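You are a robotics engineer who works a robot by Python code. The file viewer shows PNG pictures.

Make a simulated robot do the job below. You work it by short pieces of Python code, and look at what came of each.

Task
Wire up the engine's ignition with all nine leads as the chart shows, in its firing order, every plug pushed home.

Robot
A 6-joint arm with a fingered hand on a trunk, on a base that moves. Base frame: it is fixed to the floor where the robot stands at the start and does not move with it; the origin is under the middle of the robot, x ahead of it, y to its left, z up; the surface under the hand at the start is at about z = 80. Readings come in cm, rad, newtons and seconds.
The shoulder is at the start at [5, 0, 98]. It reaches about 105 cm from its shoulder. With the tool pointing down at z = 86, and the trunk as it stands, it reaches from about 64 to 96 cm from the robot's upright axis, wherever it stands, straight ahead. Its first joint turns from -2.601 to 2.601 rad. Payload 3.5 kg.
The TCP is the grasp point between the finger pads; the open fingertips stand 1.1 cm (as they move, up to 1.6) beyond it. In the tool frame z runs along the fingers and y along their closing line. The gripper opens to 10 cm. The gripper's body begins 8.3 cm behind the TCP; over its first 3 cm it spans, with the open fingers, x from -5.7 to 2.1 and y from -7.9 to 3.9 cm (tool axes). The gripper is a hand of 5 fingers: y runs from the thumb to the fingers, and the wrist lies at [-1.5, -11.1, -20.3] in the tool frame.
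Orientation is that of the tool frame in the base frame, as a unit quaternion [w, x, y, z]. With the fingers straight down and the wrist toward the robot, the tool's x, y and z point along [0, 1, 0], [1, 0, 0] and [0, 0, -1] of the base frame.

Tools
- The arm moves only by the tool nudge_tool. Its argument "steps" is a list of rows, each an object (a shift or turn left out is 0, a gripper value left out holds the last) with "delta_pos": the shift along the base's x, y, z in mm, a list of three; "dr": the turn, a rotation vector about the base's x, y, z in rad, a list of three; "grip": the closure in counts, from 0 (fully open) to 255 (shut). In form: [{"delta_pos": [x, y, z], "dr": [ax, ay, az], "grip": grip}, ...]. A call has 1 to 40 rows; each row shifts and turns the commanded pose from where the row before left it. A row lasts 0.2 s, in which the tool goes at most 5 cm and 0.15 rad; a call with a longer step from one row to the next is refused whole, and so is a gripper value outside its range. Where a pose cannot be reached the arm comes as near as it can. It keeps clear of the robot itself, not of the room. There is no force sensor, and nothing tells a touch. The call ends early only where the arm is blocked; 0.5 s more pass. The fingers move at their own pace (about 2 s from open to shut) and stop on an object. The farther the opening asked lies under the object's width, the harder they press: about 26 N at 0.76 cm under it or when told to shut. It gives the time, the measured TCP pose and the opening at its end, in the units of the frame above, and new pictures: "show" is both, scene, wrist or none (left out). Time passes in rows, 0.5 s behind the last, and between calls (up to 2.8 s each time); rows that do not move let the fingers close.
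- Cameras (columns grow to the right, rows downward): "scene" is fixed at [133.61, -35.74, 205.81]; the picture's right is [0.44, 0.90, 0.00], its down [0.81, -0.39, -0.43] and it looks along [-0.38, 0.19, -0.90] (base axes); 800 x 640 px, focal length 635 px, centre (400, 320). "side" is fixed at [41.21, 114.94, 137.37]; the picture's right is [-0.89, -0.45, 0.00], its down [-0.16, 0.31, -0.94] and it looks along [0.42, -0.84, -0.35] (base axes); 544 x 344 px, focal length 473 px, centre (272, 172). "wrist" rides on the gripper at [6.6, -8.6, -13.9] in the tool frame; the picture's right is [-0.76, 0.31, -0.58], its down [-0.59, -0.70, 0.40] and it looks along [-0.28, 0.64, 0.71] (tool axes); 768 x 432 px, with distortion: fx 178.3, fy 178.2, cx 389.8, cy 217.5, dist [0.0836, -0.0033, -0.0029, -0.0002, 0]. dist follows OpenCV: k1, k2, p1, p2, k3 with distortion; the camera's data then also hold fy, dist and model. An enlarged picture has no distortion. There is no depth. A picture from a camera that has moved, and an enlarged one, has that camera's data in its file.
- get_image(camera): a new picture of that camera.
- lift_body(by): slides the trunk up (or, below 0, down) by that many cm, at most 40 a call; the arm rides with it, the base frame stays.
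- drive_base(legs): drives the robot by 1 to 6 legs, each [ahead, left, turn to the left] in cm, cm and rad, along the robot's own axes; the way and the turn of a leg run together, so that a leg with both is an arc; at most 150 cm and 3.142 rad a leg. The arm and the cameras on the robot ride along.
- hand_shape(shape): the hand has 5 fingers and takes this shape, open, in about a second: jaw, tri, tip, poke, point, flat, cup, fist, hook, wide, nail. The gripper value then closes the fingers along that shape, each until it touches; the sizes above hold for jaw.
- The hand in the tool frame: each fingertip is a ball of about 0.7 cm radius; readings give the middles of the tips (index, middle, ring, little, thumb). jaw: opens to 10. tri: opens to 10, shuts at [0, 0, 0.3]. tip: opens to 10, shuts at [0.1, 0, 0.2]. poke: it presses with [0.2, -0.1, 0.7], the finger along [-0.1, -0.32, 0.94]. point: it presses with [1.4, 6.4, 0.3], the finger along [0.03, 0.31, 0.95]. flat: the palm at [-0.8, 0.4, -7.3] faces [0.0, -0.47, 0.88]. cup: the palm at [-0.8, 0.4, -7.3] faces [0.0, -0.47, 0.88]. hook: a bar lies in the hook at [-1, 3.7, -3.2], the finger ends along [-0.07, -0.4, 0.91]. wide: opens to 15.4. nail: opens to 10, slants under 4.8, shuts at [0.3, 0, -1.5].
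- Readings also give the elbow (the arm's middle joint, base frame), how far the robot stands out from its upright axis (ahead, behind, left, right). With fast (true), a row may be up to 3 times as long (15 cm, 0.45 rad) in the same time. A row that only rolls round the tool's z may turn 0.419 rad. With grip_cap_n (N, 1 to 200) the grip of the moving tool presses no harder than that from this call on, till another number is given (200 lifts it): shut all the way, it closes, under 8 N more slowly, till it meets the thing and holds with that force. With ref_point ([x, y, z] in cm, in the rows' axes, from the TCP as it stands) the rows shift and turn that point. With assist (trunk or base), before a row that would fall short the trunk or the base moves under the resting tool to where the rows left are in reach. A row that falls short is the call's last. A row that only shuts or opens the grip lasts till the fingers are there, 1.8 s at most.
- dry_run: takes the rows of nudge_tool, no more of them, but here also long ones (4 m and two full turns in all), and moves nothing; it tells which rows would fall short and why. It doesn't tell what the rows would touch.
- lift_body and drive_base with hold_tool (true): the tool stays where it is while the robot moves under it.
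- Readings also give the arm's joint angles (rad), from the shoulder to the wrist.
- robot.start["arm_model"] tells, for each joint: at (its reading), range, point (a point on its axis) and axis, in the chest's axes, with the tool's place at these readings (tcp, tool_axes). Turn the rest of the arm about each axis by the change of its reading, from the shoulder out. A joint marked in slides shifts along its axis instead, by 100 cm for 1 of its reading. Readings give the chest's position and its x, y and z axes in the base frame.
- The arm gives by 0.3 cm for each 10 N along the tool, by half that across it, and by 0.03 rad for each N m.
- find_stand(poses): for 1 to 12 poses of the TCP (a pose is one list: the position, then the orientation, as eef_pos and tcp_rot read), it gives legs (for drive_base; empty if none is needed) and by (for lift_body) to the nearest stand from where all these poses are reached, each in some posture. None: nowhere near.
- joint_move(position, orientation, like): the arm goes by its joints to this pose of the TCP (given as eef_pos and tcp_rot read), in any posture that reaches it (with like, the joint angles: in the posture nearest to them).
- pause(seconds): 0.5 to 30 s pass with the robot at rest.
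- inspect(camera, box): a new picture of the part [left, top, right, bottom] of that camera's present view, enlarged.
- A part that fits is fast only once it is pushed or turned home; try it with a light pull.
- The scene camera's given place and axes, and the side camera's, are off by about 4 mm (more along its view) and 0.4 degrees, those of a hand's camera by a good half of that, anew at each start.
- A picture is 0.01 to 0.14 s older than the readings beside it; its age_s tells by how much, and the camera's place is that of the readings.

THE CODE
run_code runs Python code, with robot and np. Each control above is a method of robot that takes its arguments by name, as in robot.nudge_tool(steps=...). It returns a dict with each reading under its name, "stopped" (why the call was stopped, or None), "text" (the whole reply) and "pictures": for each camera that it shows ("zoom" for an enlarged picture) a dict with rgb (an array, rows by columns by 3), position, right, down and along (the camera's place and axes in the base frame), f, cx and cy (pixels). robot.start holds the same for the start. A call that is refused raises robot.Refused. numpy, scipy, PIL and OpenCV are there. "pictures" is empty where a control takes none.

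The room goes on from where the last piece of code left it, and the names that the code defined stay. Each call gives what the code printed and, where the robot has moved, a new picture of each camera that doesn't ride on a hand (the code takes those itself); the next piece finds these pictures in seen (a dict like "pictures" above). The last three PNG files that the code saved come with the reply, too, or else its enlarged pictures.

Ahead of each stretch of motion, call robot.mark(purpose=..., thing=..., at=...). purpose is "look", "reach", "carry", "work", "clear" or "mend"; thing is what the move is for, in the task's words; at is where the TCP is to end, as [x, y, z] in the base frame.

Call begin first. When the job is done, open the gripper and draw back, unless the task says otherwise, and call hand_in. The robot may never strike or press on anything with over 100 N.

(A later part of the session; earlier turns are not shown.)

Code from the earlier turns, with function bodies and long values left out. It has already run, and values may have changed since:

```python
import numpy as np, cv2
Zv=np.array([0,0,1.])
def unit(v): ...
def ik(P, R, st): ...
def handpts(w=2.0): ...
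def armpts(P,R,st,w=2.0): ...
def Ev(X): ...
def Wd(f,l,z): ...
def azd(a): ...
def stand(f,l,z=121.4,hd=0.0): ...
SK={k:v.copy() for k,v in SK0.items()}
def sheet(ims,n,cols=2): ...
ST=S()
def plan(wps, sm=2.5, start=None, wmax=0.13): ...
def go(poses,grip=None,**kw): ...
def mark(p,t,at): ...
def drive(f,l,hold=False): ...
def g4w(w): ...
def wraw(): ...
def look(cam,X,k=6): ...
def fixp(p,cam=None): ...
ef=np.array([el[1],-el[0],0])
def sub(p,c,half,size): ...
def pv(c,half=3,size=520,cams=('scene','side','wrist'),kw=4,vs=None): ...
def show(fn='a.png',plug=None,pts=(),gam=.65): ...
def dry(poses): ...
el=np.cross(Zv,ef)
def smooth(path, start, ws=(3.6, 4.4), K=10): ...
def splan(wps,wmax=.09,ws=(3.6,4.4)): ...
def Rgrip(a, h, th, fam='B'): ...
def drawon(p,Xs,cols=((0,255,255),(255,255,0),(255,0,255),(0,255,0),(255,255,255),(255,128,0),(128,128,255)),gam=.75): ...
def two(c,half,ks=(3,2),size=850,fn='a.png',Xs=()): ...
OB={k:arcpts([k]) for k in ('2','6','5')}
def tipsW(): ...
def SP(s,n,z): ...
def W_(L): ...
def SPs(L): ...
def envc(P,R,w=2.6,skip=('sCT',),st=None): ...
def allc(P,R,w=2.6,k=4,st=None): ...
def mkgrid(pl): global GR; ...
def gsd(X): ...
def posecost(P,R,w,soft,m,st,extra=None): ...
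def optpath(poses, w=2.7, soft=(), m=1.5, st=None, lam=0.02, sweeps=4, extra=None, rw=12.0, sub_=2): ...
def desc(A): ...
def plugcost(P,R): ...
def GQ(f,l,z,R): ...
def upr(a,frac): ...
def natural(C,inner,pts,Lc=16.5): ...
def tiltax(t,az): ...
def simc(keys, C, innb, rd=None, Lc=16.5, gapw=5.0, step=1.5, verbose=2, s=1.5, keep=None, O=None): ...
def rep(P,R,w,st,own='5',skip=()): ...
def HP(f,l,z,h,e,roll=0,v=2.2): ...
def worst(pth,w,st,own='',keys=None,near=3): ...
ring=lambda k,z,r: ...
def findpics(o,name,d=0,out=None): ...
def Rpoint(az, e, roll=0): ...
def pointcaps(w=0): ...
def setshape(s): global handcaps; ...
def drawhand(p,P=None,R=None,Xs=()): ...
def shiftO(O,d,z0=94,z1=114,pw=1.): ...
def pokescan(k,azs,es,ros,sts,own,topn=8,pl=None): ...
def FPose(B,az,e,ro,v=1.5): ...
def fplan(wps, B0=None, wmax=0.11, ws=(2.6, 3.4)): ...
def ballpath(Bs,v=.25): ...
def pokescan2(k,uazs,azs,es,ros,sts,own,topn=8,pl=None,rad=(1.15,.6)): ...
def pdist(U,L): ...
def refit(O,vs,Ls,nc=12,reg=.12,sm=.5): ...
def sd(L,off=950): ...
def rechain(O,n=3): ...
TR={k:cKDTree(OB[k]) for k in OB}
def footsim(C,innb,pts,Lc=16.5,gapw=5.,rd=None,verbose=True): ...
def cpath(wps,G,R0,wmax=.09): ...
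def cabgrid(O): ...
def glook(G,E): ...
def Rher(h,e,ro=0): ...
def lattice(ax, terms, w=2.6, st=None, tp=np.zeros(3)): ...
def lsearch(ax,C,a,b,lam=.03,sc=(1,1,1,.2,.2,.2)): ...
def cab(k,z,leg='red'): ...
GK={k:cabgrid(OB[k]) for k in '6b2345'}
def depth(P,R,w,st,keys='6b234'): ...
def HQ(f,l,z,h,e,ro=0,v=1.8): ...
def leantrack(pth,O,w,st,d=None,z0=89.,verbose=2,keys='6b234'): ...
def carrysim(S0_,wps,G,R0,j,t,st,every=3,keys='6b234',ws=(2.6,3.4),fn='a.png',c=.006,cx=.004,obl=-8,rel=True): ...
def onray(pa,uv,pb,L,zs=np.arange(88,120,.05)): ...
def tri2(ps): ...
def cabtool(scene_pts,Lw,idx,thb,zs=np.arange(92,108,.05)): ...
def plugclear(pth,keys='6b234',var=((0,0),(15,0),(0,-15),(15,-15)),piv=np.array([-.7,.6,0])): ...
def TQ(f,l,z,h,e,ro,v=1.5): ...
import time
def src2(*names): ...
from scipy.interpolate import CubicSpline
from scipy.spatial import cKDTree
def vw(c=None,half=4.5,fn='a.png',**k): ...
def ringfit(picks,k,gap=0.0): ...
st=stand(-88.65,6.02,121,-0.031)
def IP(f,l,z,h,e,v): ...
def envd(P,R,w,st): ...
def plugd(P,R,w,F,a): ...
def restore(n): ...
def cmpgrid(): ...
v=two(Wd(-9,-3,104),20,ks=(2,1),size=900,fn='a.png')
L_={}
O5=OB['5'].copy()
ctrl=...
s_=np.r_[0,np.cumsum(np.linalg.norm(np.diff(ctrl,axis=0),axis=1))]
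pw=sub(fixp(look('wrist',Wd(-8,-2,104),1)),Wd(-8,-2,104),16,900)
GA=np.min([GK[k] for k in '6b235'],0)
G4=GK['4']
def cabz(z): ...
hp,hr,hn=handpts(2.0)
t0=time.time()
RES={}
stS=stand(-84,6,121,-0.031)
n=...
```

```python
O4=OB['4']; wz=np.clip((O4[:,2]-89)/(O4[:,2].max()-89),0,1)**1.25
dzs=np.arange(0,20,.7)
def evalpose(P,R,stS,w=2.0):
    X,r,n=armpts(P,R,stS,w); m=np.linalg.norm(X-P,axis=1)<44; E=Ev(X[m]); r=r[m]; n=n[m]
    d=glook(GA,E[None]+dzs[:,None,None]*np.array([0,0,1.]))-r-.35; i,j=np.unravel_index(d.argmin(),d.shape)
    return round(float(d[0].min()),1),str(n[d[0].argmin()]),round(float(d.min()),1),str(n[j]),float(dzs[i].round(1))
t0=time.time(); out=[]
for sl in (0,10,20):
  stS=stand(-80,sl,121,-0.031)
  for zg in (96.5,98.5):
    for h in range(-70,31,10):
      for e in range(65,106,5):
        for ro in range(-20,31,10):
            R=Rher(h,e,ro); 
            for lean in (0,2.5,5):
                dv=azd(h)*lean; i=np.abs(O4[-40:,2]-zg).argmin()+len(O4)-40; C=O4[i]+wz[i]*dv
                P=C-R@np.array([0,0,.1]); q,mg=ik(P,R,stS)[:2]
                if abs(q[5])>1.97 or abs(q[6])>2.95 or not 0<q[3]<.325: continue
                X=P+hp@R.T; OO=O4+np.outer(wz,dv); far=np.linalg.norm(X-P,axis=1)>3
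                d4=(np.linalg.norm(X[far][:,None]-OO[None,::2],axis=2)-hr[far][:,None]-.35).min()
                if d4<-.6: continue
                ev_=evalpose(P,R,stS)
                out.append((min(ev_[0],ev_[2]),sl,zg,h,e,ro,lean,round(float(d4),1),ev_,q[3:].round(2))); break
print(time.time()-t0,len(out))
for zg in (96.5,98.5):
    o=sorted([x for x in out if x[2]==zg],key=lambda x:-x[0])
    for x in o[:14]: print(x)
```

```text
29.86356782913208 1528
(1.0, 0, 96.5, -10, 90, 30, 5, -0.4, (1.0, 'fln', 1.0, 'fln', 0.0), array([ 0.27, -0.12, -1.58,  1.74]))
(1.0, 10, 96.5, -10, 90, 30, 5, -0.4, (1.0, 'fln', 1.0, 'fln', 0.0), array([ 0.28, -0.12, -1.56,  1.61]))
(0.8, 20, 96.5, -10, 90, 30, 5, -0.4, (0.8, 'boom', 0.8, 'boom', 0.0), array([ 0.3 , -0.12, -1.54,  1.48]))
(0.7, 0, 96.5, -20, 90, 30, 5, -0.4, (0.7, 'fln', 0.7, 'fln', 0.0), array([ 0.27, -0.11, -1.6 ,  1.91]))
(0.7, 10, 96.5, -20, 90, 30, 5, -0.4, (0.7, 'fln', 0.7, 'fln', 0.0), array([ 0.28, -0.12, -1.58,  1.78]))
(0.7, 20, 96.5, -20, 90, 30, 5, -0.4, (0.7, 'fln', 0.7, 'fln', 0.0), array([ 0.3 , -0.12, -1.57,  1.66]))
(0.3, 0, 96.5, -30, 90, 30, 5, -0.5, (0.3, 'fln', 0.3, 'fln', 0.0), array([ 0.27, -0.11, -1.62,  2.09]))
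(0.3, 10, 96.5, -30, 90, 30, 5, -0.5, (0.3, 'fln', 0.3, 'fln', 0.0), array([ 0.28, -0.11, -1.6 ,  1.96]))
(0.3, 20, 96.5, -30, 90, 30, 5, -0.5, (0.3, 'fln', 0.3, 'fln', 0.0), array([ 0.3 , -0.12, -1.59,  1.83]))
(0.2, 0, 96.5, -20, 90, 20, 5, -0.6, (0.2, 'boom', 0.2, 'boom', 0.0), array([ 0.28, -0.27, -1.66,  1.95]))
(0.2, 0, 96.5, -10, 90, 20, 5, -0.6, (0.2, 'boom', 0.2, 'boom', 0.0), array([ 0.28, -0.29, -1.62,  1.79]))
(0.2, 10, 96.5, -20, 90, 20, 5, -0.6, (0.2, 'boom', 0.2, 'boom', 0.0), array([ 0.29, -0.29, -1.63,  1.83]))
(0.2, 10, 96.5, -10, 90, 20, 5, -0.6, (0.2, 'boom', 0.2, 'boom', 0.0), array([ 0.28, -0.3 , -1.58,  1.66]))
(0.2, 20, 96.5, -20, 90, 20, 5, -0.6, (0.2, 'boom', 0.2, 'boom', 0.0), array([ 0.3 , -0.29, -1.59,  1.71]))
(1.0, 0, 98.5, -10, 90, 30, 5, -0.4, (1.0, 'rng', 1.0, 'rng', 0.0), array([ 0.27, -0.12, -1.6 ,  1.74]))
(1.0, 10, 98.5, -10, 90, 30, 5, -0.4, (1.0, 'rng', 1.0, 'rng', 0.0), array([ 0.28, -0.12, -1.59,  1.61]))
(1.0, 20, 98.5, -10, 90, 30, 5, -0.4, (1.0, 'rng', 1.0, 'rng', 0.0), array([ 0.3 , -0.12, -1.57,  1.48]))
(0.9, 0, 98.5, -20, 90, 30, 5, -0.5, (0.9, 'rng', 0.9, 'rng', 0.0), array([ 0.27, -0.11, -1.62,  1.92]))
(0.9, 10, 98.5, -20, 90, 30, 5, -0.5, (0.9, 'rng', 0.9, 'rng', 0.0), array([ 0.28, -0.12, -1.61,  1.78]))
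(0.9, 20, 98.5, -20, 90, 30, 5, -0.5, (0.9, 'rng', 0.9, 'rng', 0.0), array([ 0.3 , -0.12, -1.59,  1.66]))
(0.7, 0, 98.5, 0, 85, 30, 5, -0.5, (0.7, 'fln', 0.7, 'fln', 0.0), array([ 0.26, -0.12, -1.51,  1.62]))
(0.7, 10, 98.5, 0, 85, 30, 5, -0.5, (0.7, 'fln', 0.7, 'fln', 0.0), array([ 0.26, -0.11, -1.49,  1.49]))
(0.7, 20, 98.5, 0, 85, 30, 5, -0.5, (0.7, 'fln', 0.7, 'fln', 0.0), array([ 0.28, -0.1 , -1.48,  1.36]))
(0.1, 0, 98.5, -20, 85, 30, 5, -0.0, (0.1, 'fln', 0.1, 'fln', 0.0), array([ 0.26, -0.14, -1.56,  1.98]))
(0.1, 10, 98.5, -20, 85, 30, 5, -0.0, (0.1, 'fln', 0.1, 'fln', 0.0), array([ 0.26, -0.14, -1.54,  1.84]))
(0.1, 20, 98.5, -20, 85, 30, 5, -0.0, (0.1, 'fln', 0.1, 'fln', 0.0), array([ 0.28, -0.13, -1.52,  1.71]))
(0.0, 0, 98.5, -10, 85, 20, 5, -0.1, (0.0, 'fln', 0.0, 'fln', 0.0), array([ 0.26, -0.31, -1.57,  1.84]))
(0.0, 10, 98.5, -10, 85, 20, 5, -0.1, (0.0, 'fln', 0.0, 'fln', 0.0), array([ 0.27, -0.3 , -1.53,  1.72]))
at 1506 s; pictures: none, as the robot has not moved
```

```python
def towerscan(k,a,hs,ths,stands,s=1.6,gap=0.,w=2.4,top=12,keys='6b235'):
    out=[]
    for sf,sl in stands:
        stS=stand(sf,sl,121,-0.031)
        for h in hs:
            for th_ in ths:
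                R=Rgrip(a,h,th_); P=SK[k]+Zv*(gap-.7)-a*(s+.7)-R@np.array([.1,.04,.45]); q=ik(P,R,stS)[0]
                if abs(q[5])>1.97 or abs(q[6])>2.95 or abs(q[4])>2.8 or not 0.005<q[3]<.325: continue
                X,r,n=armpts(P,R,stS,w); D=envd(X,[p for p in ST.plugged],True,cab=3.4); c=min((round(float((d-r).min()),1),kk,str(n[(d-r).argmin()])) for kk,d in D.items() if kk!='s'+k)
                wl=min((v_[0],kk,v_[1]) for kk,v_ in worst([(P,R)],w,stS,keys=keys).items())
                out.append((min(c[0],wl[0]),(sf,sl),h,th_,c,wl,q[3:].round(2)))
    return out
for nm,a_,gap in (('upright',-Zv,0.),('lean',unit(-Zv*np.cos(.37)-azd(-3)*np.sin(.37)),.75)):
    o=towerscan('T4',a_,range(-60,101,10),(45,55,62,70,78),[(-88.6,6),(-90,14),(-90,-2)],gap=gap)
    print(nm)
    for h in range(-60,101,10):
        oo=sorted([x for x in o if x[2]==h],key=lambda x:-x[0])
        for x in oo[:2]: print('  ',x)
```

```text
upright
   (-1.0, (-88.6, 6), -60, 55, (-0.8, 'pTC', 'thb'), (-1.0, '5', 'thb'), array([ 0.21, -0.76, -1.82,  2.89]))
   (-1.0, (-90, 14), -60, 55, (-0.8, 'pTC', 'thb'), (-1.0, '5', 'thb'), array([ 0.22, -0.79, -1.75,  2.8 ]))
   (-0.8, (-88.6, 6), -50, 45, (-0.8, 'pTC', 'thb'), (-0.7, 'b', 'thb'), array([ 0.17, -0.93, -1.66,  2.92]))
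   (-0.8, (-88.6, 6), -50, 62, (-0.7, 'pTC', 'thb'), (-0.8, 'b', 'thb'), array([ 0.19, -0.73, -1.74,  2.68]))
   (-0.6, (-88.6, 6), -40, 45, (-0.6, 'pTC', 'thb'), (-0.3, 'b', 'thb'), array([ 0.14, -0.97, -1.52,  2.83]))
   (-0.6, (-88.6, 6), -40, 55, (-0.6, 'pTC', 'thb'), (-0.5, 'b', 'thb'), array([ 0.15, -0.84, -1.57,  2.66]))
   (-0.3, (-88.6, 6), -30, 45, (-0.3, 'pTC', 'thb'), (0.2, 'b', 'thb'), array([ 0.11, -1.  , -1.36,  2.74]))
   (-0.3, (-88.6, 6), -30, 55, (-0.3, 'pTC', 'thb'), (0.0, 'b', 'thb'), array([ 0.12, -0.87, -1.43,  2.55]))
   (0.1, (-88.6, 6), -20, 45, (0.1, 'pTC', 'thb'), (0.8, 'b', 'thb'), array([ 0.08, -1.02, -1.19,  2.64]))
   (0.1, (-88.6, 6), -20, 55, (0.1, 'pTC', 'thb'), (0.5, 'b', 'thb'), array([ 0.09, -0.88, -1.28,  2.44]))
   (0.4, (-88.6, 6), -10, 45, (0.4, 'pTC', 'thb'), (1.3, 'b', 'thb'), array([ 0.05, -1.02, -1.01,  2.53]))
   (0.4, (-88.6, 6), -10, 55, (0.4, 'pTC', 'thb'), (1.1, 'b', 'thb'), array([ 0.07, -0.87, -1.12,  2.31]))
   (0.7, (-88.6, 6), 0, 45, (0.7, 'pTC', 'thb'), (1.6, 'b', 'thb'), array([ 0.03, -0.99, -0.82,  2.4 ]))
   (0.7, (-88.6, 6), 0, 55, (0.7, 'pTC', 'thb'), (1.5, 'b', 'thb'), array([ 0.05, -0.84, -0.96,  2.16]))
   (1.1, (-88.6, 6), 10, 45, (1.1, 'pTC', 'thb'), (1.9, 'b', 'thb'), array([ 0.01, -0.92, -0.63,  2.21]))
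   (1.1, (-88.6, 6), 10, 55, (1.1, 'pTC', 'thb'), (1.9, 'b', 'thb'), array([ 0.03, -0.76, -0.8 ,  1.96]))
   (1.1, (-88.6, 6), 20, 55, (1.1, 'sT1', 'thb'), (2.2, 'b', 'thb'), array([ 0.02, -0.62, -0.65,  1.71]))
   (1.1, (-88.6, 6), 20, 62, (1.1, 'sT1', 'thb'), (2.2, 'b', 'thb'), array([ 0.03, -0.59, -0.79,  1.61]))
   (1.1, (-88.6, 6), 30, 55, (1.1, 'sT1', 'thb'), (2.5, 'b', 'thb'), array([ 0.02, -0.37, -0.54,  1.34]))
   (1.1, (-88.6, 6), 30, 62, (1.1, 'sT1', 'thb'), (2.5, 'b', 'thb'), array([ 0.03, -0.42, -0.67,  1.32]))
   (1.2, (-88.6, 6), 40, 70, (1.2, 'sT1', 'thb'), (2.4, '2', 'idx'), array([ 0.04, -0.3 , -0.74,  1.  ]))
   (1.2, (-88.6, 6), 40, 78, (1.2, 'sT1', 'thb'), (2.2, '2', 'idx'), array([ 0.06, -0.4 , -0.87,  1.01]))
   (1.1, (-88.6, 6), 50, 55, (1.1, 'pT2', 'idx'), (2.3, '2', 'idx'), array([ 0.03,  0.34, -0.53,  0.42]))
   (1.1, (-88.6, 6), 50, 62, (1.1, 'pT2', 'idx'), (2.2, '2', 'idx'), array([ 0.03,  0.12, -0.6 ,  0.56]))
   (0.8, (-88.6, 6), 60, 62, (0.8, 'pT2', 'idx'), (1.9, '2', 'idx'), array([ 0.04,  0.37, -0.66,  0.2 ]))
   (0.8, (-88.6, 6), 60, 70, (0.8, 'pT2', 'idx'), (1.7, '2', 'idx'), array([ 0.05,  0.14, -0.71,  0.33]))
   (0.6, (-88.6, 6), 70, 70, (0.6, 'pT2', 'idx'), (1.4, '2', 'idx'), array([ 0.06,  0.34, -0.76,  0.02]))
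   (0.6, (-90, 14), 70, 70, (0.6, 'pT2', 'idx'), (1.4, '2', 'idx'), array([ 0.1 ,  0.43, -0.82, -0.14]))
   (0.3, (-88.6, 6), 80, 78, (0.3, 'pT2', 'idx'), (0.9, '2', 'idx'), array([ 0.07,  0.3 , -0.82, -0.15]))
   (0.3, (-90, 14), 80, 78, (0.3, 'pT2', 'idx'), (0.9, '2', 'idx'), array([ 0.11,  0.39, -0.87, -0.31]))
   (0.2, (-88.6, 6), 90, 78, (0.2, 'pT2', 'idx'), (0.6, '2', 'idx'), array([ 0.08,  0.44, -0.9 , -0.4 ]))
   (0.2, (-90, 14), 90, 78, (0.2, 'pT2', 'idx'), (0.6, '2', 'idx'), array([ 0.12,  0.5 , -0.96, -0.53]))
   (0.2, (-88.6, 6), 100, 78, (0.2, 'pT2', 'idx'), (0.3, '2', 'idx'), array([ 0.1 ,  0.54, -1.  , -0.61]))
   (0.2, (-90, 14), 100, 78, (0.2, 'pT2', 'idx'), (0.3, '2', 'idx'), array([ 0.14,  0.58, -1.07, -0.72]))
lean
   (-0.6, (-90, 14), -60, 45, (-0.4, 'pTC', 'thb'), (-0.6, '3', 'cam'), array([ 0.27, -0.97, -1.92,  2.62]))
   (-1.2, (-88.6, 6), -50, 55, (-0.4, 'pTC', 'thb'), (-1.2, '5', 'thb'), array([ 0.25, -0.83, -1.95,  2.47]))
   (-1.2, (-90, 14), -50, 55, (-0.4, 'pTC', 'thb'), (-1.2, '5', 'thb'), array([ 0.26, -0.87, -1.87,  2.39]))
   (-1.1, (-88.6, 6), -40, 70, (-0.4, 'pTC', 'thb'), (-1.1, '2', 'boom'), array([ 0.26, -0.71, -1.97,  2.19]))
   (-1.1, (-90, 14), -40, 70, (-0.4, 'pTC', 'thb'), (-1.1, '5', 'plm'), array([ 0.27, -0.75, -1.9 ,  2.1 ]))
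   (-1.0, (-88.6, 6), -30, 70, (-0.8, 'pTC', 'thb'), (-1.0, 'b', 'thb'), array([ 0.23, -0.71, -1.86,  2.05]))
   (-1.0, (-90, 14), -30, 70, (-0.8, 'pTC', 'thb'), (-1.0, 'b', 'thb'), array([ 0.25, -0.75, -1.79,  1.96]))
   (-0.6, (-88.6, 6), -20, 45, (-0.6, 'pTC', 'thb'), (-0.4, 'b', 'thb'), array([ 0.13, -0.86, -1.44,  2.24]))
   (-0.6, (-90, 14), -20, 45, (-0.6, 'pTC', 'thb'), (-0.4, 'b', 'thb'), array([ 0.14, -0.87, -1.34,  2.16]))
   (-0.2, (-88.6, 6), -10, 45, (-0.2, 'pTC', 'thb'), (0.1, 'b', 'thb'), array([ 0.11, -0.8 , -1.29,  2.1 ]))
   (-0.2, (-90, 14), -10, 45, (-0.2, 'pTC', 'thb'), (0.1, 'b', 'thb'), array([ 0.12, -0.79, -1.19,  2.  ]))
   (0.1, (-88.6, 6), 0, 45, (0.1, 'pTC', 'thb'), (0.6, 'b', 'thb'), array([ 0.08, -0.71, -1.14,  1.94]))
   (0.1, (-88.6, 6), 0, 55, (0.1, 'pTC', 'thb'), (0.5, 'b', 'thb'), array([ 0.11, -0.66, -1.3 ,  1.79]))
   (0.4, (-88.6, 6), 10, 45, (0.4, 'pTC', 'thb'), (0.9, 'b', 'thb'), array([ 0.07, -0.58, -1.01,  1.73]))
   (0.4, (-88.6, 6), 10, 55, (0.4, 'pTC', 'thb'), (0.9, 'b', 'thb'), array([ 0.1 , -0.56, -1.18,  1.61]))
   (0.7, (-88.6, 6), 20, 45, (0.7, 'pTC', 'thb'), (1.2, 'b', 'thb'), array([ 0.06, -0.4 , -0.91,  1.48]))
   (0.7, (-88.6, 6), 20, 55, (0.7, 'pTC', 'thb'), (1.2, 'b', 'thb'), array([ 0.09, -0.42, -1.09,  1.39]))
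   (1.0, (-88.6, 6), 30, 45, (1.0, 'pTC', 'thb'), (1.6, 'b', 'thb'), array([ 0.06, -0.18, -0.85,  1.19]))
   (1.0, (-88.6, 6), 30, 55, (1.0, 'pTC', 'thb'), (1.5, 'b', 'thb'), array([ 0.08, -0.26, -1.02,  1.15]))
   (0.8, (-88.6, 6), 40, 45, (0.8, 'pT2', 'idx'), (1.9, 'b', 'thb'), array([ 0.06,  0.06, -0.85,  0.88]))
   (0.8, (-88.6, 6), 40, 55, (0.8, 'pT2', 'idx'), (1.9, '2', 'idx'), array([ 0.09, -0.08, -0.99,  0.89]))
   (0.5, (-88.6, 6), 50, 45, (0.5, 'chart', 'fln'), (1.7, '2', 'idx'), array([ 0.08,  0.28, -0.9 ,  0.59]))
   (0.5, (-88.6, 6), 50, 55, (0.5, 'pT2', 'idx'), (1.6, '2', 'idx'), array([ 0.09,  0.11, -1.  ,  0.63]))
   (0.2, (-88.6, 6), 60, 55, (0.2, 'pT2', 'idx'), (1.2, '2', 'idx'), array([ 0.11,  0.28, -1.05,  0.39]))
   (0.2, (-88.6, 6), 60, 62, (0.2, 'pT2', 'idx'), (1.1, '2', 'idx'), array([ 0.12,  0.16, -1.1 ,  0.41]))
   (-0.1, (-88.6, 6), 70, 55, (-0.1, 'pT2', 'idx'), (0.9, '2', 'idx'), array([ 0.13,  0.42, -1.13,  0.18]))
   (-0.1, (-88.6, 6), 70, 62, (-0.1, 'pT2', 'idx'), (0.7, '2', 'idx'), array([ 0.13,  0.3 , -1.16,  0.19]))
   (-0.3, (-88.6, 6), 80, 45, (-0.3, 'pT2', 'idx'), (0.8, '2', 'idx'), array([ 0.15,  0.69, -1.23, -0.01]))
   (-0.3, (-90, 14), 80, 45, (-0.3, 'pT2', 'idx'), (0.8, '2', 'idx'), array([ 0.2 ,  0.7 , -1.3 , -0.09]))
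   (-0.5, (-88.6, 6), 90, 45, (-0.5, 'pT2', 'idx'), (0.5, '2', 'idx'), array([ 0.18,  0.76, -1.36, -0.15]))
   (-0.5, (-90, 14), 90, 45, (-0.5, 'pT2', 'idx'), (0.5, '2', 'idx'), array([ 0.23,  0.76, -1.44, -0.21]))
   (-0.8, (-88.6, 6), 100, 45, (-0.8, 'pT2', 'idx'), (0.2, '2', 'idx'), array([ 0.22,  0.81, -1.5 , -0.26]))
   (-0.8, (-88.6, 6), 100, 62, (-0.8, 'pT2', 'idx'), (-0.4, '2', 'idx'), array([ 0.2 ,  0.58, -1.43, -0.33]))
at 1506 s; pictures: none, as the robot has not moved
```

```python
t0=time.time(); out2=[]
stS=stand(-82,6,121,-0.031)
for zg in (98.5,100.5,102.5,104.5):
    for h in range(-40,61,10):
      for e in range(65,96,5):
        for ro in range(0,41,10):
            R=Rher(h,e,ro); best=None
            for lf,ll in ((0,0),(2,0),(4,0),(6,0),(0,-3),(2,-3),(4,-3),(6,-3),(2,-6),(4,-6),(3,3)):
                dv=ef*lf+el*ll; i=np.abs(O4[-45:,2]-zg).argmin()+len(O4)-45; C=O4[i]+wz[i]*dv
                P=C-R@np.array([0,0,.1]); X=P+hp@R.T; OO=O4+np.outer(wz,dv); far=np.linalg.norm(X-P,axis=1)>3
                d4=(np.linalg.norm(X[far][:,None]-OO[None,::2],axis=2)-hr[far][:,None]-.35).min()
                if d4<-.4: continue
                q=ik(P,R,stS)[0]
                if abs(q[5])>1.97 or abs(q[6])>2.95 or not 0<q[3]<.325: continue
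                ev_=evalpose(P,R,stS); t_=R.T@unit(OO[i+3]-OO[i-3])
                x=(min(ev_[0],ev_[2]),zg,h,e,ro,(lf,ll),round(float(d4),1),ev_,t_.round(2),q[3].round(2)); 
                if best is None: best=x; break
            if best: out2.append(best)
print(time.time()-t0,len(out2))
for zg in (98.5,100.5,102.5,104.5):
    for ro in (10,20,30,40):
        o=sorted([x for x in out2 if x[1]==zg and x[4]==ro],key=lambda x:-x[0])
        for x in o[:3]: print(x)
    print()
```

```text
16.25938868522644 737
(0.8, 98.5, 0, 90, 10, (6, -3), 0.1, (0.8, 'rng', 0.8, 'rng', 0.0), array([-0.26,  0.16,  0.95]), np.float64(0.3))
(0.4, 98.5, 10, 90, 10, (6, -3), 0.1, (0.4, 'fln', 0.4, 'fln', 0.0), array([-0.26,  0.11,  0.96]), np.float64(0.29))
(0.1, 98.5, -20, 90, 10, (6, -3), 0.0, (0.1, 'lit', 0.1, 'lit', 0.0), array([-0.25,  0.25,  0.94]), np.float64(0.32))
(0.9, 98.5, -30, 90, 20, (4, -6), -0.3, (0.9, 'lit', 0.9, 'lit', 0.0), array([-0.23,  0.33,  0.92]), np.float64(0.31))
(0.6, 98.5, -20, 90, 20, (6, -3), -0.2, (0.6, 'lit', 0.6, 'lit', 0.0), array([-0.25,  0.41,  0.88]), np.float64(0.31))
(0.3, 98.5, 20, 85, 20, (4, -6), -0.3, (0.3, 'fln', 0.3, 'fln', 0.0), array([-0.23,  0.17,  0.96]), np.float64(0.27))
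(1.0, 98.5, -10, 90, 30, (6, 0), -0.2, (1.0, 'rng', 1.0, 'rng', 0.0), array([-0.24,  0.6 ,  0.76]), np.float64(0.3))
(0.9, 98.5, -30, 90, 30, (6, -3), -0.2, (0.9, 'lit', 0.9, 'lit', 0.0), array([-0.23,  0.59,  0.77]), np.float64(0.3))
(0.5, 98.5, -20, 90, 30, (6, 0), -0.3, (0.5, 'lit', 0.5, 'lit', 0.0), array([-0.21,  0.64,  0.74]), np.float64(0.3))
(2.2, 98.5, -10, 90, 40, (6, -3), -0.4, (2.2, 'boom', 2.2, 'boom', 0.0), array([-0.26,  0.65,  0.72]), np.float64(0.3))
(1.2, 98.5, -10, 85, 40, (4, 0), -0.2, (1.3, 'rng', 1.2, 'rng', 0.7), array([-0.23,  0.73,  0.64]), np.float64(0.27))
(1.0, 98.5, -20, 90, 40, (6, 0), -0.1, (1.0, 'rng', 1.0, 'rng', 0.0), array([-0.21,  0.76,  0.62]), np.float64(0.29))

(1.3, 100.5, -10, 90, 10, (6, -3), -0.2, (1.3, 'lit', 1.3, 'lit', 0.0), array([-0.28,  0.09,  0.96]), np.float64(0.32))
(0.9, 100.5, 20, 90, 10, (6, -3), -0.4, (0.9, 'fln', 0.9, 'fln', 0.0), array([-0.2 , -0.04,  0.98]), np.float64(0.28))
(0.8, 100.5, 0, 85, 10, (6, -3), -0.1, (0.8, 'fln', 0.8, 'fln', 0.0), array([-0.35,  0.04,  0.94]), np.float64(0.29))
(1.1, 100.5, 0, 85, 20, (6, 0), -0.4, (1.1, 'fln', 1.1, 'fln', 0.0), array([-0.34,  0.31,  0.89]), np.float64(0.29))
(0.6, 100.5, -30, 85, 20, (6, -3), -0.3, (0.6, 'lit', 0.6, 'lit', 0.0), array([-0.37,  0.35,  0.86]), np.float64(0.31))
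(0.6, 100.5, -10, 85, 20, (6, 0), -0.1, (0.6, 'lit', 0.6, 'lit', 0.0), array([-0.34,  0.36,  0.87]), np.float64(0.29))
(2.3, 100.5, -10, 90, 30, (6, -3), -0.3, (2.3, 'rng', 2.3, 'rng', 0.0), array([-0.28,  0.41,  0.87]), np.float64(0.31))
(1.7, 100.5, 10, 75, 30, (6, -3), -0.3, (1.7, 'fln', 1.7, 'fln', 0.0), array([-0.46,  0.33,  0.82]), np.float64(0.26))
(1.1, 100.5, -40, 85, 30, (4, -6), -0.4, (1.1, 'plm', 1.1, 'plm', 0.0), array([-0.37,  0.42,  0.83]), np.float64(0.29))
(2.3, 100.5, -20, 90, 40, (6, -3), -0.3, (2.3, 'rng', 2.3, 'rng', 0.0), array([-0.29,  0.59,  0.75]), np.float64(0.3))
(2.0, 100.5, -20, 85, 40, (6, -3), -0.1, (2.1, 'rng', 2.0, 'plm', 7.0), array([-0.36,  0.59,  0.72]), np.float64(0.28))
(1.6, 100.5, 40, 70, 40, (6, 0), -0.4, (1.6, 'thb', 1.6, 'thb', 0.0), array([-0.47,  0.48,  0.74]), np.float64(0.29))

(1.4, 102.5, 0, 85, 10, (4, -6), -0.0, (1.4, 'fln', 1.4, 'fln', 0.0), array([-0.19,  0.05,  0.98]), np.float64(0.28))
(1.1, 102.5, -10, 85, 10, (6, 0), -0.2, (1.1, 'plm', 1.1, 'plm', 0.0), array([-0.24,  0.31,  0.92]), np.float64(0.3))
(1.1, 102.5, 10, 85, 10, (4, -6), -0.2, (1.1, 'fln', 1.1, 'fln', 0.0), array([-0.17,  0.03,  0.98]), np.float64(0.27))
(1.8, 102.5, -20, 85, 20, (6, -3), -0.2, (1.8, 'plm', 1.8, 'plm', 0.0), array([-0.25,  0.39,  0.88]), np.float64(0.31))
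(1.7, 102.5, -30, 85, 20, (4, -6), -0.4, (1.7, 'plm', 1.7, 'plm', 0.0), array([-0.24,  0.29,  0.93]), np.float64(0.31))
(1.6, 102.5, -10, 85, 20, (6, 0), -0.1, (1.6, 'lit', 1.6, 'lit', 0.0), array([-0.24,  0.47,  0.85]), np.float64(0.3))
(3.3, 102.5, -10, 90, 30, (6, -3), -0.4, (3.3, 'lit', 3.3, 'lit', 0.0), array([-0.18,  0.52,  0.84]), np.float64(0.31))
(2.3, 102.5, -20, 85, 30, (6, -3), -0.2, (2.3, 'lit', 2.3, 'lit', 0.0), array([-0.25,  0.54,  0.8 ]), np.float64(0.29))
(2.0, 102.5, 0, 80, 30, (6, 0), -0.2, (2.0, 'rng', 2.0, 'rng', 0.0), array([-0.32,  0.59,  0.74]), np.float64(0.28))
(3.2, 102.5, 0, 80, 40, (6, -3), -0.3, (3.5, 'plm', 3.2, 'plm', 6.3), array([-0.32,  0.63,  0.71]), np.float64(0.28))
(2.9, 102.5, -10, 85, 40, (6, -3), -0.3, (3.3, 'rng', 2.9, 'plm', 5.6), array([-0.25,  0.65,  0.71]), np.float64(0.29))
(2.3, 102.5, -10, 80, 40, (6, -3), -0.2, (3.0, 'rng', 2.3, 'plm', 6.3), array([-0.31,  0.65,  0.69]), np.float64(0.27))

(3.1, 104.5, -10, 90, 10, (4, -6), -0.4, (3.1, 'lit', 3.1, 'lit', 0.0), array([-0.11,  0.24,  0.96]), np.float64(0.32))
(2.6, 104.5, 10, 85, 10, (4, -6), -0.3, (2.6, 'fln', 2.6, 'fln', 0.0), array([-0.21,  0.2 ,  0.96]), np.float64(0.27))
(2.0, 104.5, 30, 80, 10, (4, -6), -0.3, (2.0, 'fln', 2.0, 'fln', 0.0), array([-0.3 ,  0.16,  0.94]), np.float64(0.24))
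(3.3, 104.5, -20, 90, 20, (4, -6), -0.4, (3.3, 'lit', 3.3, 'plm', 1.4), array([-0.09,  0.42,  0.9 ]), np.float64(0.32))
(2.5, 104.5, 10, 75, 20, (6, -3), -0.2, (2.5, 'fln', 2.5, 'fln', 0.0), array([-0.44,  0.46,  0.77]), np.float64(0.26))
(2.2, 104.5, -10, 90, 20, (6, 0), -0.4, (2.3, 'lit', 2.2, 'lit', 0.7), array([-0.14,  0.62,  0.77]), np.float64(0.32))
(3.8, 104.5, -10, 90, 30, (6, -3), -0.4, (3.8, 'lit', 3.8, 'lit', 0.0), array([-0.16,  0.66,  0.73]), np.float64(0.32))
(3.1, 104.5, -20, 90, 30, (6, -3), -0.4, (3.1, 'lit', 3.1, 'lit', 0.0), array([-0.12,  0.68,  0.72]), np.float64(0.32))
(2.6, 104.5, -20, 85, 30, (6, -3), -0.2, (2.6, 'lit', 2.6, 'lit', 0.0), array([-0.19,  0.68,  0.71]), np.float64(0.3))
(3.3, 104.5, -10, 85, 40, (6, -3), -0.3, (3.7, 'lit', 3.3, 'plm', 4.2), array([-0.21,  0.78,  0.59]), np.float64(0.3))
(3.2, 104.5, 40, 75, 40, (6, 0), -0.4, (3.2, 'thb', 3.2, 'thb', 0.0), array([-0.49,  0.68,  0.55]), np.float64(0.31))
(2.4, 104.5, -20, 80, 40, (6, -3), -0.4, (2.4, 'lit', 2.4, 'plm', 3.5), array([-0.22,  0.8 ,  0.56]), np.float64(0.27))
at 1506 s; pictures: none, as the robot has not moved
```

```python
t0=time.time(); out3=[]
stS=stand(-81,6,121,-0.031); hp,hr,hn=handpts(2.4)
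for zg in (98.5,99.5,100.5):
    i=np.abs(O4[-45:,2]-zg).argmin()+len(O4)-45
    for h in range(-20,41,10):
      for e in range(76,93,3):
        for ro in range(5,36,5):
            R=Rher(h,e,ro)
            for ln in np.arange(0,9.1,.5):
                dv=azd(h)*ln; C=O4[i]+wz[i]*dv; P=C-R@np.array([-.1,-.4,.3]); X=P+hp@R.T; OO=O4+np.outer(wz,dv); far=np.linalg.norm(X-P,axis=1)>3
                g=np.linalg.norm(X[far][:,None]-OO[None,::2],axis=2)-hr[far][:,None]-.35
                if g.min()>-.1: break
            else: continue
            q=ik(P,R,stS)[0]
            if abs(q[5])>1.97 or not 0<q[3]<.325: continue
            ev_=evalpose(P,R,stS,2.4); t_=R.T@unit(OO[i+3]-OO[i-3])
            out3.append((min(ev_[0],ev_[2]),zg,h,e,ro,float(ln),str(hn[far][g.min(1).argmin()]),ev_,t_.round(2),Ev(P)[0].round(1),round(float(q[3]),2)))
print(time.time()-t0,len(out3))
for zg in (98.5,99.5,100.5):
    for ro in (10,15,20,25,30):
        o=sorted([x for x in out3 if x[1]==zg and x[4]==ro and x[5]<=7],key=lambda x:-x[0])
        for x in o[:2]: print(x)
    print()
```

```text
13.759294986724854 320
(0.3, 98.5, 0, 85, 10, 6.5, 'plm', (0.3, 'plm', 0.3, 'plm', 0.0), array([-0.36,  0.26,  0.9 ]), array([ 2.4,  1. , 98.8]), 0.27)
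(0.2, 98.5, -10, 88, 10, 6.0, 'thb', (0.2, 'lit', 0.2, 'lit', 0.0), array([-0.28,  0.27,  0.92]), array([ 2.2,  0.7, 98.8]), 0.29)
(0.6, 98.5, -20, 88, 15, 7.0, 'thb', (0.6, 'lit', 0.6, 'lit', 0.0), array([-0.29,  0.35,  0.89]), array([ 2.3,  0.3, 98.8]), 0.3)
(0.6, 98.5, -10, 88, 15, 6.5, 'thb', (0.6, 'lit', 0.6, 'lit', 0.0), array([-0.29,  0.35,  0.89]), array([ 2.3,  0.7, 98.8]), 0.29)
(1.0, 98.5, -10, 88, 20, 7.0, 'thb', (1.0, 'fln', 1.0, 'fln', 0.0), array([-0.31,  0.42,  0.85]), array([ 2.5,  0.6, 98.7]), 0.29)
(0.4, 98.5, 0, 85, 20, 7.0, 'plm', (0.4, 'fln', 0.4, 'fln', 0.0), array([-0.37,  0.42,  0.83]), array([ 2.6,  1. , 98.7]), 0.27)
(1.0, 98.5, -20, 88, 25, 7.0, 'thb', (1.0, 'fln', 1.0, 'fln', 0.0), array([-0.29,  0.5 ,  0.81]), array([ 2.3,  0.3, 98.7]), 0.29)
(1.0, 98.5, -10, 88, 25, 6.0, 'thb', (1.0, 'fln', 1.0, 'fln', 0.0), array([-0.27,  0.5 ,  0.82]), array([ 2.2,  0.7, 98.7]), 0.28)
(0.4, 98.5, -10, 85, 30, 5.0, 'thb', (0.4, 'fln', 0.4, 'fln', 0.0), array([-0.28,  0.58,  0.77]), array([ 1.9,  0.7, 98.7]), 0.27)
(-0.3, 98.5, -10, 82, 30, 4.0, 'thb', (-0.3, 'fln', -0.3, 'fln', 0.0), array([-0.28,  0.58,  0.76]), array([ 1.6,  0.8, 98.7]), 0.26)

(0.6, 99.5, -20, 88, 10, 7.0, 'thb', (0.6, 'lit', 0.6, 'lit', 0.0), array([-0.34,  0.21,  0.92]), array([ 2.6,  0.3, 99.8]), 0.31)
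(0.6, 99.5, -10, 88, 10, 6.5, 'thb', (0.6, 'lit', 0.6, 'lit', 0.0), array([-0.33,  0.2 ,  0.92]), array([ 2.6,  0.7, 99.8]), 0.3)
(0.9, 99.5, -10, 88, 15, 7.0, 'thb', (0.9, 'lit', 0.9, 'lit', 0.0), array([-0.34,  0.28,  0.9 ]), array([ 2.8,  0.7, 99.8]), 0.3)
(0.9, 99.5, 0, 85, 15, 7.0, 'plm', (0.9, 'fln', 0.9, 'fln', 0.0), array([-0.4 ,  0.27,  0.88]), array([ 2.9,  1.1, 99.8]), 0.28)
(1.3, 99.5, -10, 88, 20, 7.0, 'thb', (1.3, 'rng', 1.3, 'rng', 0.0), array([-0.34,  0.36,  0.87]), array([ 2.8,  0.7, 99.7]), 0.29)
(0.7, 99.5, -20, 85, 20, 6.5, 'thb', (0.7, 'plm', 0.7, 'plm', 0.0), array([-0.37,  0.37,  0.85]), array([ 2.4,  0.3, 99.7]), 0.29)
(1.6, 99.5, -10, 88, 25, 6.5, 'thb', (1.6, 'rng', 1.6, 'rng', 0.0), array([-0.33,  0.44,  0.84]), array([ 2.6,  0.7, 99.7]), 0.29)
(1.4, 99.5, -20, 88, 25, 7.0, 'thb', (1.4, 'lit', 1.4, 'lit', 0.0), array([-0.34,  0.44,  0.83]), array([ 2.6,  0.3, 99.7]), 0.29)
(1.7, 99.5, -20, 88, 30, 7.0, 'thb', (1.7, 'rng', 1.7, 'rng', 0.0), array([-0.33,  0.51,  0.79]), array([ 2.6,  0.3, 99.7]), 0.29)
(1.7, 99.5, -10, 88, 30, 6.5, 'thb', (1.7, 'rng', 1.7, 'rng', 0.0), array([-0.32,  0.51,  0.8 ]), array([ 2.6,  0.7, 99.7]), 0.29)

(0.8, 100.5, -20, 85, 10, 7.0, 'thb', (0.8, 'plm', 0.8, 'plm', 0.0), array([-0.38,  0.16,  0.91]), array([  3. ,   0.2, 100.8]), 0.31)
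(0.7, 100.5, -10, 85, 10, 6.0, 'thb', (0.7, 'plm', 0.7, 'plm', 0.0), array([-0.35,  0.16,  0.92]), array([  2.8,   0.7, 100.8]), 0.29)
(1.1, 100.5, -10, 85, 15, 6.5, 'thb', (1.1, 'lit', 1.1, 'lit', 0.0), array([-0.36,  0.24,  0.9 ]), array([  3. ,   0.6, 100.8]), 0.29)
(0.5, 100.5, -10, 82, 15, 5.5, 'thb', (0.5, 'plm', 0.5, 'plm', 0.0), array([-0.38,  0.24,  0.89]), array([  2.6,   0.7, 100.8]), 0.27)
(1.3, 100.5, -20, 85, 20, 7.0, 'thb', (1.3, 'lit', 1.3, 'lit', 0.0), array([-0.38,  0.32,  0.87]), array([  2.9,   0.1, 100.7]), 0.29)
(1.2, 100.5, -10, 85, 20, 6.0, 'thb', (1.2, 'lit', 1.2, 'lit', 0.0), array([-0.34,  0.32,  0.88]), array([  2.8,   0.6, 100.7]), 0.28)
(1.8, 100.5, -10, 85, 25, 6.5, 'thb', (1.8, 'rng', 1.8, 'rng', 0.0), array([-0.36,  0.4 ,  0.85]), array([  3. ,   0.6, 100.7]), 0.28)
(1.6, 100.5, -20, 85, 25, 7.0, 'thb', (1.6, 'lit', 1.6, 'lit', 0.0), array([-0.38,  0.4 ,  0.84]), array([  2.9,   0.1, 100.7]), 0.29)
(2.0, 100.5, -10, 85, 30, 6.5, 'thb', (2.0, 'rng', 2.0, 'rng', 0.0), array([-0.36,  0.47,  0.81]), array([  3. ,   0.6, 100.7]), 0.28)
(1.7, 100.5, -20, 85, 30, 7.0, 'thb', (1.7, 'lit', 1.7, 'lit', 0.0), array([-0.37,  0.47,  0.8 ]), array([  2.9,   0.1, 100.7]), 0.28)
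at 1506 s; pictures: none, as the robot has not moved
```

```python
Rp=Rher(-5,86,17); Pp=Wd(2.8,.9,99.7)
al=unit(-Zv*np.cos(.37)-azd(-3)*np.sin(.37))
poses={'pick':(Pp,Rp),'cross':(Wd(-3,-2,124),Rher(40,86,28)),'peg':(Wd(-18.6,-3,104),Rher(22,66,0))}
R=Rgrip(al,15,60); poses['lean']=(SK['T4']-al*2.3-R@np.array([.1,.04,.45]),R)
R=Rgrip(-Zv,15,60); poses['push']=(SK['T4']+Zv*1.2-R@np.array([.1,.04,.45]),R)
for sf,sl in [(-83,6),(-85,6),(-85,12),(-84,16),(-83,20),(-82,24),(-80,28)]:
    stS=stand(sf,sl,121,-0.031); print((sf,sl),'  '.join('%s %s'%(k,ik(P,R,stS)[0][[3,5,6]].round(2)) for k,(P,R) in poses.items()),evalpose(Pp,Rp,stS,2.6))
```

```text
(-83, 6) pick [ 0.3  -1.55  1.68]  cross [ 0.3  -1.75  0.75]  peg [-0.02 -1.    1.4 ]  lean [ 0.05 -1.2   1.46]  push [-0.02 -0.79  1.78] (1.0, 'rng', 1.0, 'rng', 0.0)
(-85, 6) pick [ 0.32 -1.55  1.68]  cross [ 0.32 -1.75  0.75]  peg [ 0.  -1.   1.4]  lean [ 0.07 -1.21  1.46]  push [ 0.   -0.79  1.78] (1.0, 'rng', 1.0, 'rng', 0.0)
(-85, 12) pick [ 0.33 -1.53  1.61]  cross [ 0.33 -1.74  0.68]  peg [ 0.01 -0.94  1.27]  lean [ 0.08 -1.16  1.35]  push [ 0.01 -0.72  1.63] (1.0, 'rng', 1.0, 'rng', 0.0)
(-84, 16) pick [ 0.32 -1.51  1.56]  cross [ 0.33 -1.74  0.63]  peg [ 0.01 -0.91  1.17]  lean [ 0.08 -1.12  1.28]  push [ 0.01 -0.68  1.52] (1.0, 'rng', 1.0, 'rng', 0.0)
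(-83, 20) pick [ 0.32 -1.49  1.51]  cross [ 0.33 -1.73  0.57]  peg [ 0.01 -0.89  1.07]  lean [ 0.08 -1.09  1.21]  push [ 0.01 -0.64  1.4 ] (1.0, 'rng', 1.0, 'rng', 0.0)
(-82, 24) pick [ 0.32 -1.48  1.46]  cross [ 0.33 -1.73  0.52]  peg [ 0.02 -0.86  0.97]  lean [ 0.08 -1.07  1.13]  push [ 0.02 -0.61  1.27] (1.0, 'rng', 1.0, 'rng', 0.0)
(-80, 28) pick [ 0.31 -1.46  1.41]  cross [ 0.33 -1.73  0.47]  peg [ 0.02 -0.85  0.86]  lean [ 0.08 -1.04  1.04]  push [ 0.02 -0.58  1.11] (1.0, 'rng', 1.0, 'rng', 0.0)
at 1506 s; pictures: none, as the robot has not moved
```

```python
stP=stand(-82,6,121,-0.031)
pa=splan([HQ(-22.5,4,114,-7,76,8,2.5),HQ(-17,2.5,119.5,-5,82,14,2.5),HQ(-8.4,.8,119,-5,84,17,2.5)])
print(len(pa),worst(pa,2.6,st,keys='6b2345'),ik(*pa[-1],st)[0].round(2))
s0=HQ(-1.8,.8,119,-5,84,17)[:2]
wps=[HQ(-1.5,.8,114,-5,85,17,1.2),HQ(.1,.8,111.5,-5,86,17,1.),HQ(1.2,.8,107,-5,86,17,1.2),HQ(2.1,.85,102.5,-5,86,17,1.)]
pb=smooth(plan(wps,sm=0,start=s0),s0,(2,2.6))
pc=[(pb[-1][0]+(Pp-pb[-1][0])*t,Rp) for t in (.33,.66,1)]
_=leantrack(pb+pc,O4,2.6,stP,d=azd(-5),keys='6b235',verbose=1)
```

```text
18 {'6': (10.4, 'mid', 16), 'b': (4.3, 'idx', 15), '2': (5.3, 'thb', 12), '3': (4.5, 'thb', 16), '4': (8.6, 'idx', 17), '5': (6.9, 'idx', 14)} [ 0.22  1.85  0.    0.27 -0.36 -1.77  1.6 ]
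 0 [ -1.8   0.8 119. ] lean 0.0 by idx at z 115 gap 3.1 | 6:10.7mid b:6.8mid 2:9.0thb 3:4.9thb 5:9.8rng q4 0.27
 1 [ -1.8   0.8 118.7] lean 0.0 by idx at z 115 gap 2.9 | 6:10.5mid b:6.6mid 2:8.8thb 3:4.7thb 5:9.6rng q4 0.27
 2 [ -1.7   0.8 117.9] lean 0.0 by idx at z 115 gap 2.4 | 6:10.1mid b:6.1mid 2:8.5thb 3:4.2thb 5:9.1rng q4 0.27
 3 [ -1.7   0.8 116.9] lean 0.0 by idx at z 115 gap 1.7 | 6:9.5mid b:5.3rng 2:8.2thb 3:3.6thb 5:8.5rng q4 0.27
 4 [ -1.6   0.8 115.7] lean 0.0 by idx at z 114 gap 1.2 | 6:9.0mid b:4.5rng 2:7.9thb 3:3.0thb 5:7.8rng q4 0.27
 5 [ -1.4   0.8 114.6] lean 0.0 by thb at z 115 gap 0.8 | 6:8.6mid b:3.8rng 2:7.5rng 3:2.7thb 5:7.4rng q4 0.27
 6 [ -1.1   0.8 113.7] lean 0.0 by thb at z 114 gap 0.3 | 6:8.5mid b:3.4rng 2:7.3rng 3:2.7thb 5:7.1lit q4 0.27
 7 [ -0.7   0.8 112.8] lean 0.1 by thb at z 114 gap -0.0 | 6:8.5mid b:3.3lit 2:7.3lit 3:2.2rng 5:6.9lit q4 0.27
 8 [ -0.2   0.8 111.9] lean 0.7 by thb at z 113 gap 0.0 | 6:8.5mid b:3.0lit 2:7.3lit 3:1.9rng 5:6.8lit q4 0.27
 9 [  0.2   0.8 110.9] lean 1.3 by thb at z 113 gap 0.0 | 6:8.3plm b:2.8lit 2:7.3lit 3:1.8rng 5:6.8lit q4 0.28
10 [  0.5   0.8 109.8] lean 1.8 by thb at z 110 gap -0.0 | 6:8.0plm b:2.8lit 2:7.2lit 3:1.6lit 5:6.8lit q4 0.28
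11 [  0.8   0.8 108.7] lean 2.4 by thb at z 109 gap -0.0 | 6:7.8plm b:2.8lit 2:7.0lit 3:1.4lit 5:6.7plm q4 0.28
12 [  1.    0.8 107.6] lean 2.9 by thb at z 108 gap -0.0 | 6:7.6plm b:2.7plm 2:6.8lit 3:1.2lit 5:6.5plm q4 0.28
13 [  1.3   0.8 106.6] lean 3.4 by thb at z 107 gap -0.0 | 6:7.4plm b:2.6plm 2:6.7lit 3:1.2lit 5:6.5plm q4 0.28
14 [  1.5   0.8 105.6] lean 3.7 by thb at z 106 gap -0.0 | 6:7.2plm b:2.8plm 2:6.7lit 3:1.2lit 5:6.6plm q4 0.28
15 [  1.7   0.8 104.6] lean 3.9 by idx at z 108 gap -0.0 | 6:7.1plm b:3.1plm 2:6.8fln 3:1.2lit 5:6.7plm q4 0.28
16 [  1.9   0.8 103.7] lean 4.2 by idx at z 107 gap 0.0 | 6:7.0lit b:3.5plm 2:6.4boom 3:1.3lit 5:6.6plm q4 0.29
17 [  2.    0.8 103. ] lean 4.5 by plm at z 110 gap 0.0 | 6:6.9lit b:3.9plm 2:5.8boom 3:1.3lit 5:6.5plm q4 0.29
18 [  2.1   0.8 102.6] lean 4.7 by plm at z 110 gap -0.0 | 6:6.9lit b:4.2plm 2:5.5boom 3:1.4lit 5:6.5plm q4 0.29
19 [  2.1   0.8 102.5] lean 4.7 by plm at z 110 gap -0.0 | 6:6.9lit b:4.3plm 2:5.4boom 3:1.3plm 5:6.4plm q4 0.29
20 [  2.1   0.8 102.5] lean 4.7 by plm at z 110 gap -0.0 | 6:6.9lit b:4.3plm 2:5.4boom 3:1.3plm 5:6.4plm q4 0.29
21 [  2.3   0.9 101.6] lean 5.3 by plm at z 109 gap -0.0 | 6:6.8lit b:4.9plm 2:4.6boom 3:1.3plm 5:6.4plm q4 0.29
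22 [  2.6   0.9 100.7] lean 5.9 by plm at z 107 gap -0.0 | 6:6.8plm b:5.5plm 2:3.7boom 3:1.2lit 5:6.4plm q4 0.29
23 [ 2.8  0.9 99.7] lean 6.6 by thb at z 106 gap -0.0 | 6:6.7plm b:6.2plm 2:2.9boom 3:1.1lit 5:6.4plm q4 0.29
at 1506 s; pictures: none, as the robot has not moved
```

```python
assert dry(pa)
mark('reach','cable of lead 4, above its red plug',Pp)
go(pa,grip=g4w(2.6))
drive(-82,6)
st=ST.st
wps=[HQ(-1.5,.5,114,-5,85,17,1.3),HQ(.1,.4,111.5,-5,86,17,1.),HQ(1.2,.5,107,-5,86,17,1.2)]
pb=splan(wps,ws=(2,2.6)); print(worst(pb,2.6,st,keys='6b235'))
assert dry(pb)
go(pb)
v=two(Wd(-2,0,104),16,ks=(2,1),size=900,fn='a.png',Xs=[OB[k] for k in '5b6234'])
```

```text
t 1510.3 P [ 90.82 -22.8  118.97] E [ -8.423   0.69  118.97 ] err [-0.048 -0.102 -0.03 ] rerr [-0.002 -0.001 -0.007] w 2.46 stopped None
   q [ 0.222  1.845  0.     0.269 -0.367 -1.768  1.609] stand [-88.555   6.013 121.04 ] -0.031 idx [0.05 1.96 0.42] thb [ 0.03 -2.11  0.26]
t 1511.6 P [ 97.45 -24.17 118.96] E [ -1.657   0.91  118.96 ] err [0. 0. 0.] rerr [0. 0. 0.] w 2.46 stopped None
   q [ 0.222  1.845  0.     0.269 -0.367 -1.768  1.609] stand [-82.127   6.017 120.94 ] -0.03 idx [0.05 1.96 0.42] thb [ 0.03 -2.11  0.26]
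{'6': (7.3, 'plm', 15), 'b': (2.5, 'plm', 15), '2': (6.9, 'lit', 13), '3': (1.4, 'lit', 15), '5': (6.4, 'plm', 15)}
t 1514.9 P [ 99.82 -25.04 107.01] E [  0.851   0.618 107.01 ] err [-0.311  0.197  0.01 ] rerr [ 0.001 -0.001  0.005] w 2.46 stopped None
   q [ 0.227  1.682  0.     0.281 -0.353 -1.641  1.632] stand [-82.164   5.998 121.11 ] -0.03 idx [0.05 1.96 0.42] thb [ 0.03 -2.11  0.26]
at 1515 s; pictures: scene, side, a.png
```

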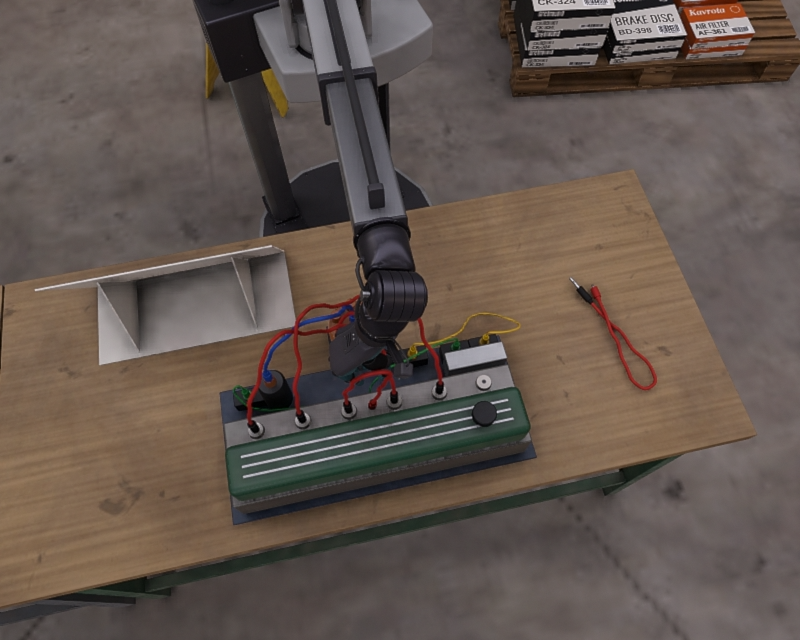

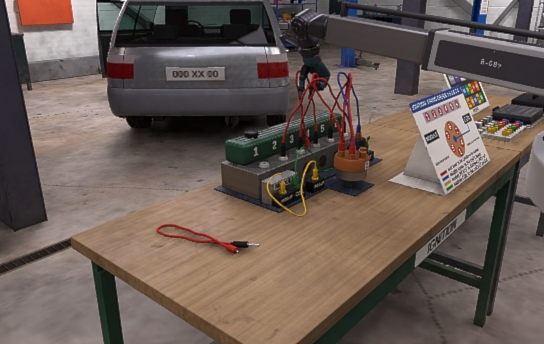

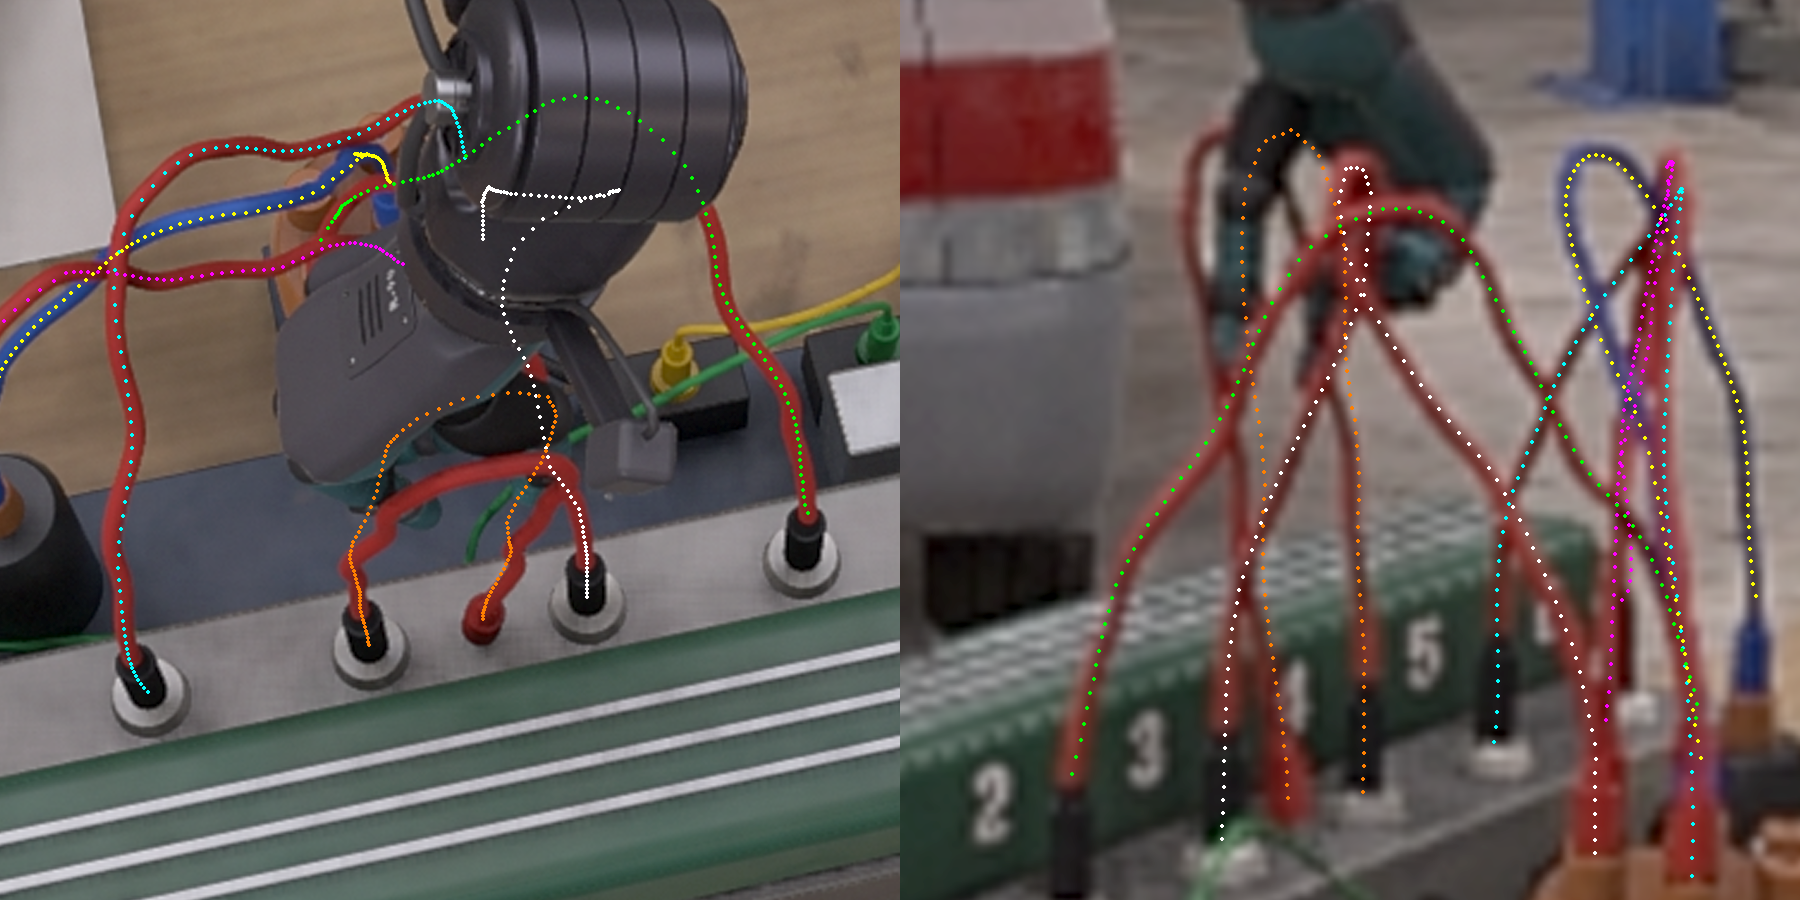

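```python
pb=splan([HQ(2.25,.7,102.5,-5,86,17,1.),HQ(2.6,.8,101,-5,86,17,.8)],ws=(2,2.6))
go(pb)
v=two(Wd(-1,0,104),16,ks=(2,1),size=900,fn='b.png',Xs=[OB[k] for k in '5b623'])
pv(Wd(2,1,99),6,620); show('a.png',pts=list(tipsW()))
```

```text
t 1517.4 P [101.35 -25.26 101.15] E [  2.39    0.763 101.15 ] err [-0.213  0.013  0.15 ] rerr [ 0.001 -0.001  0.005] w 2.46 stopped None
   q [ 0.223  1.604  0.     0.291 -0.351 -1.567  1.663] stand [-82.164   5.998 121.11 ] -0.03 idx [0.05 1.96 0.42] thb [ 0.03 -2.11  0.26]
at 1517 s; pictures: scene, side, b.png, a.png
```

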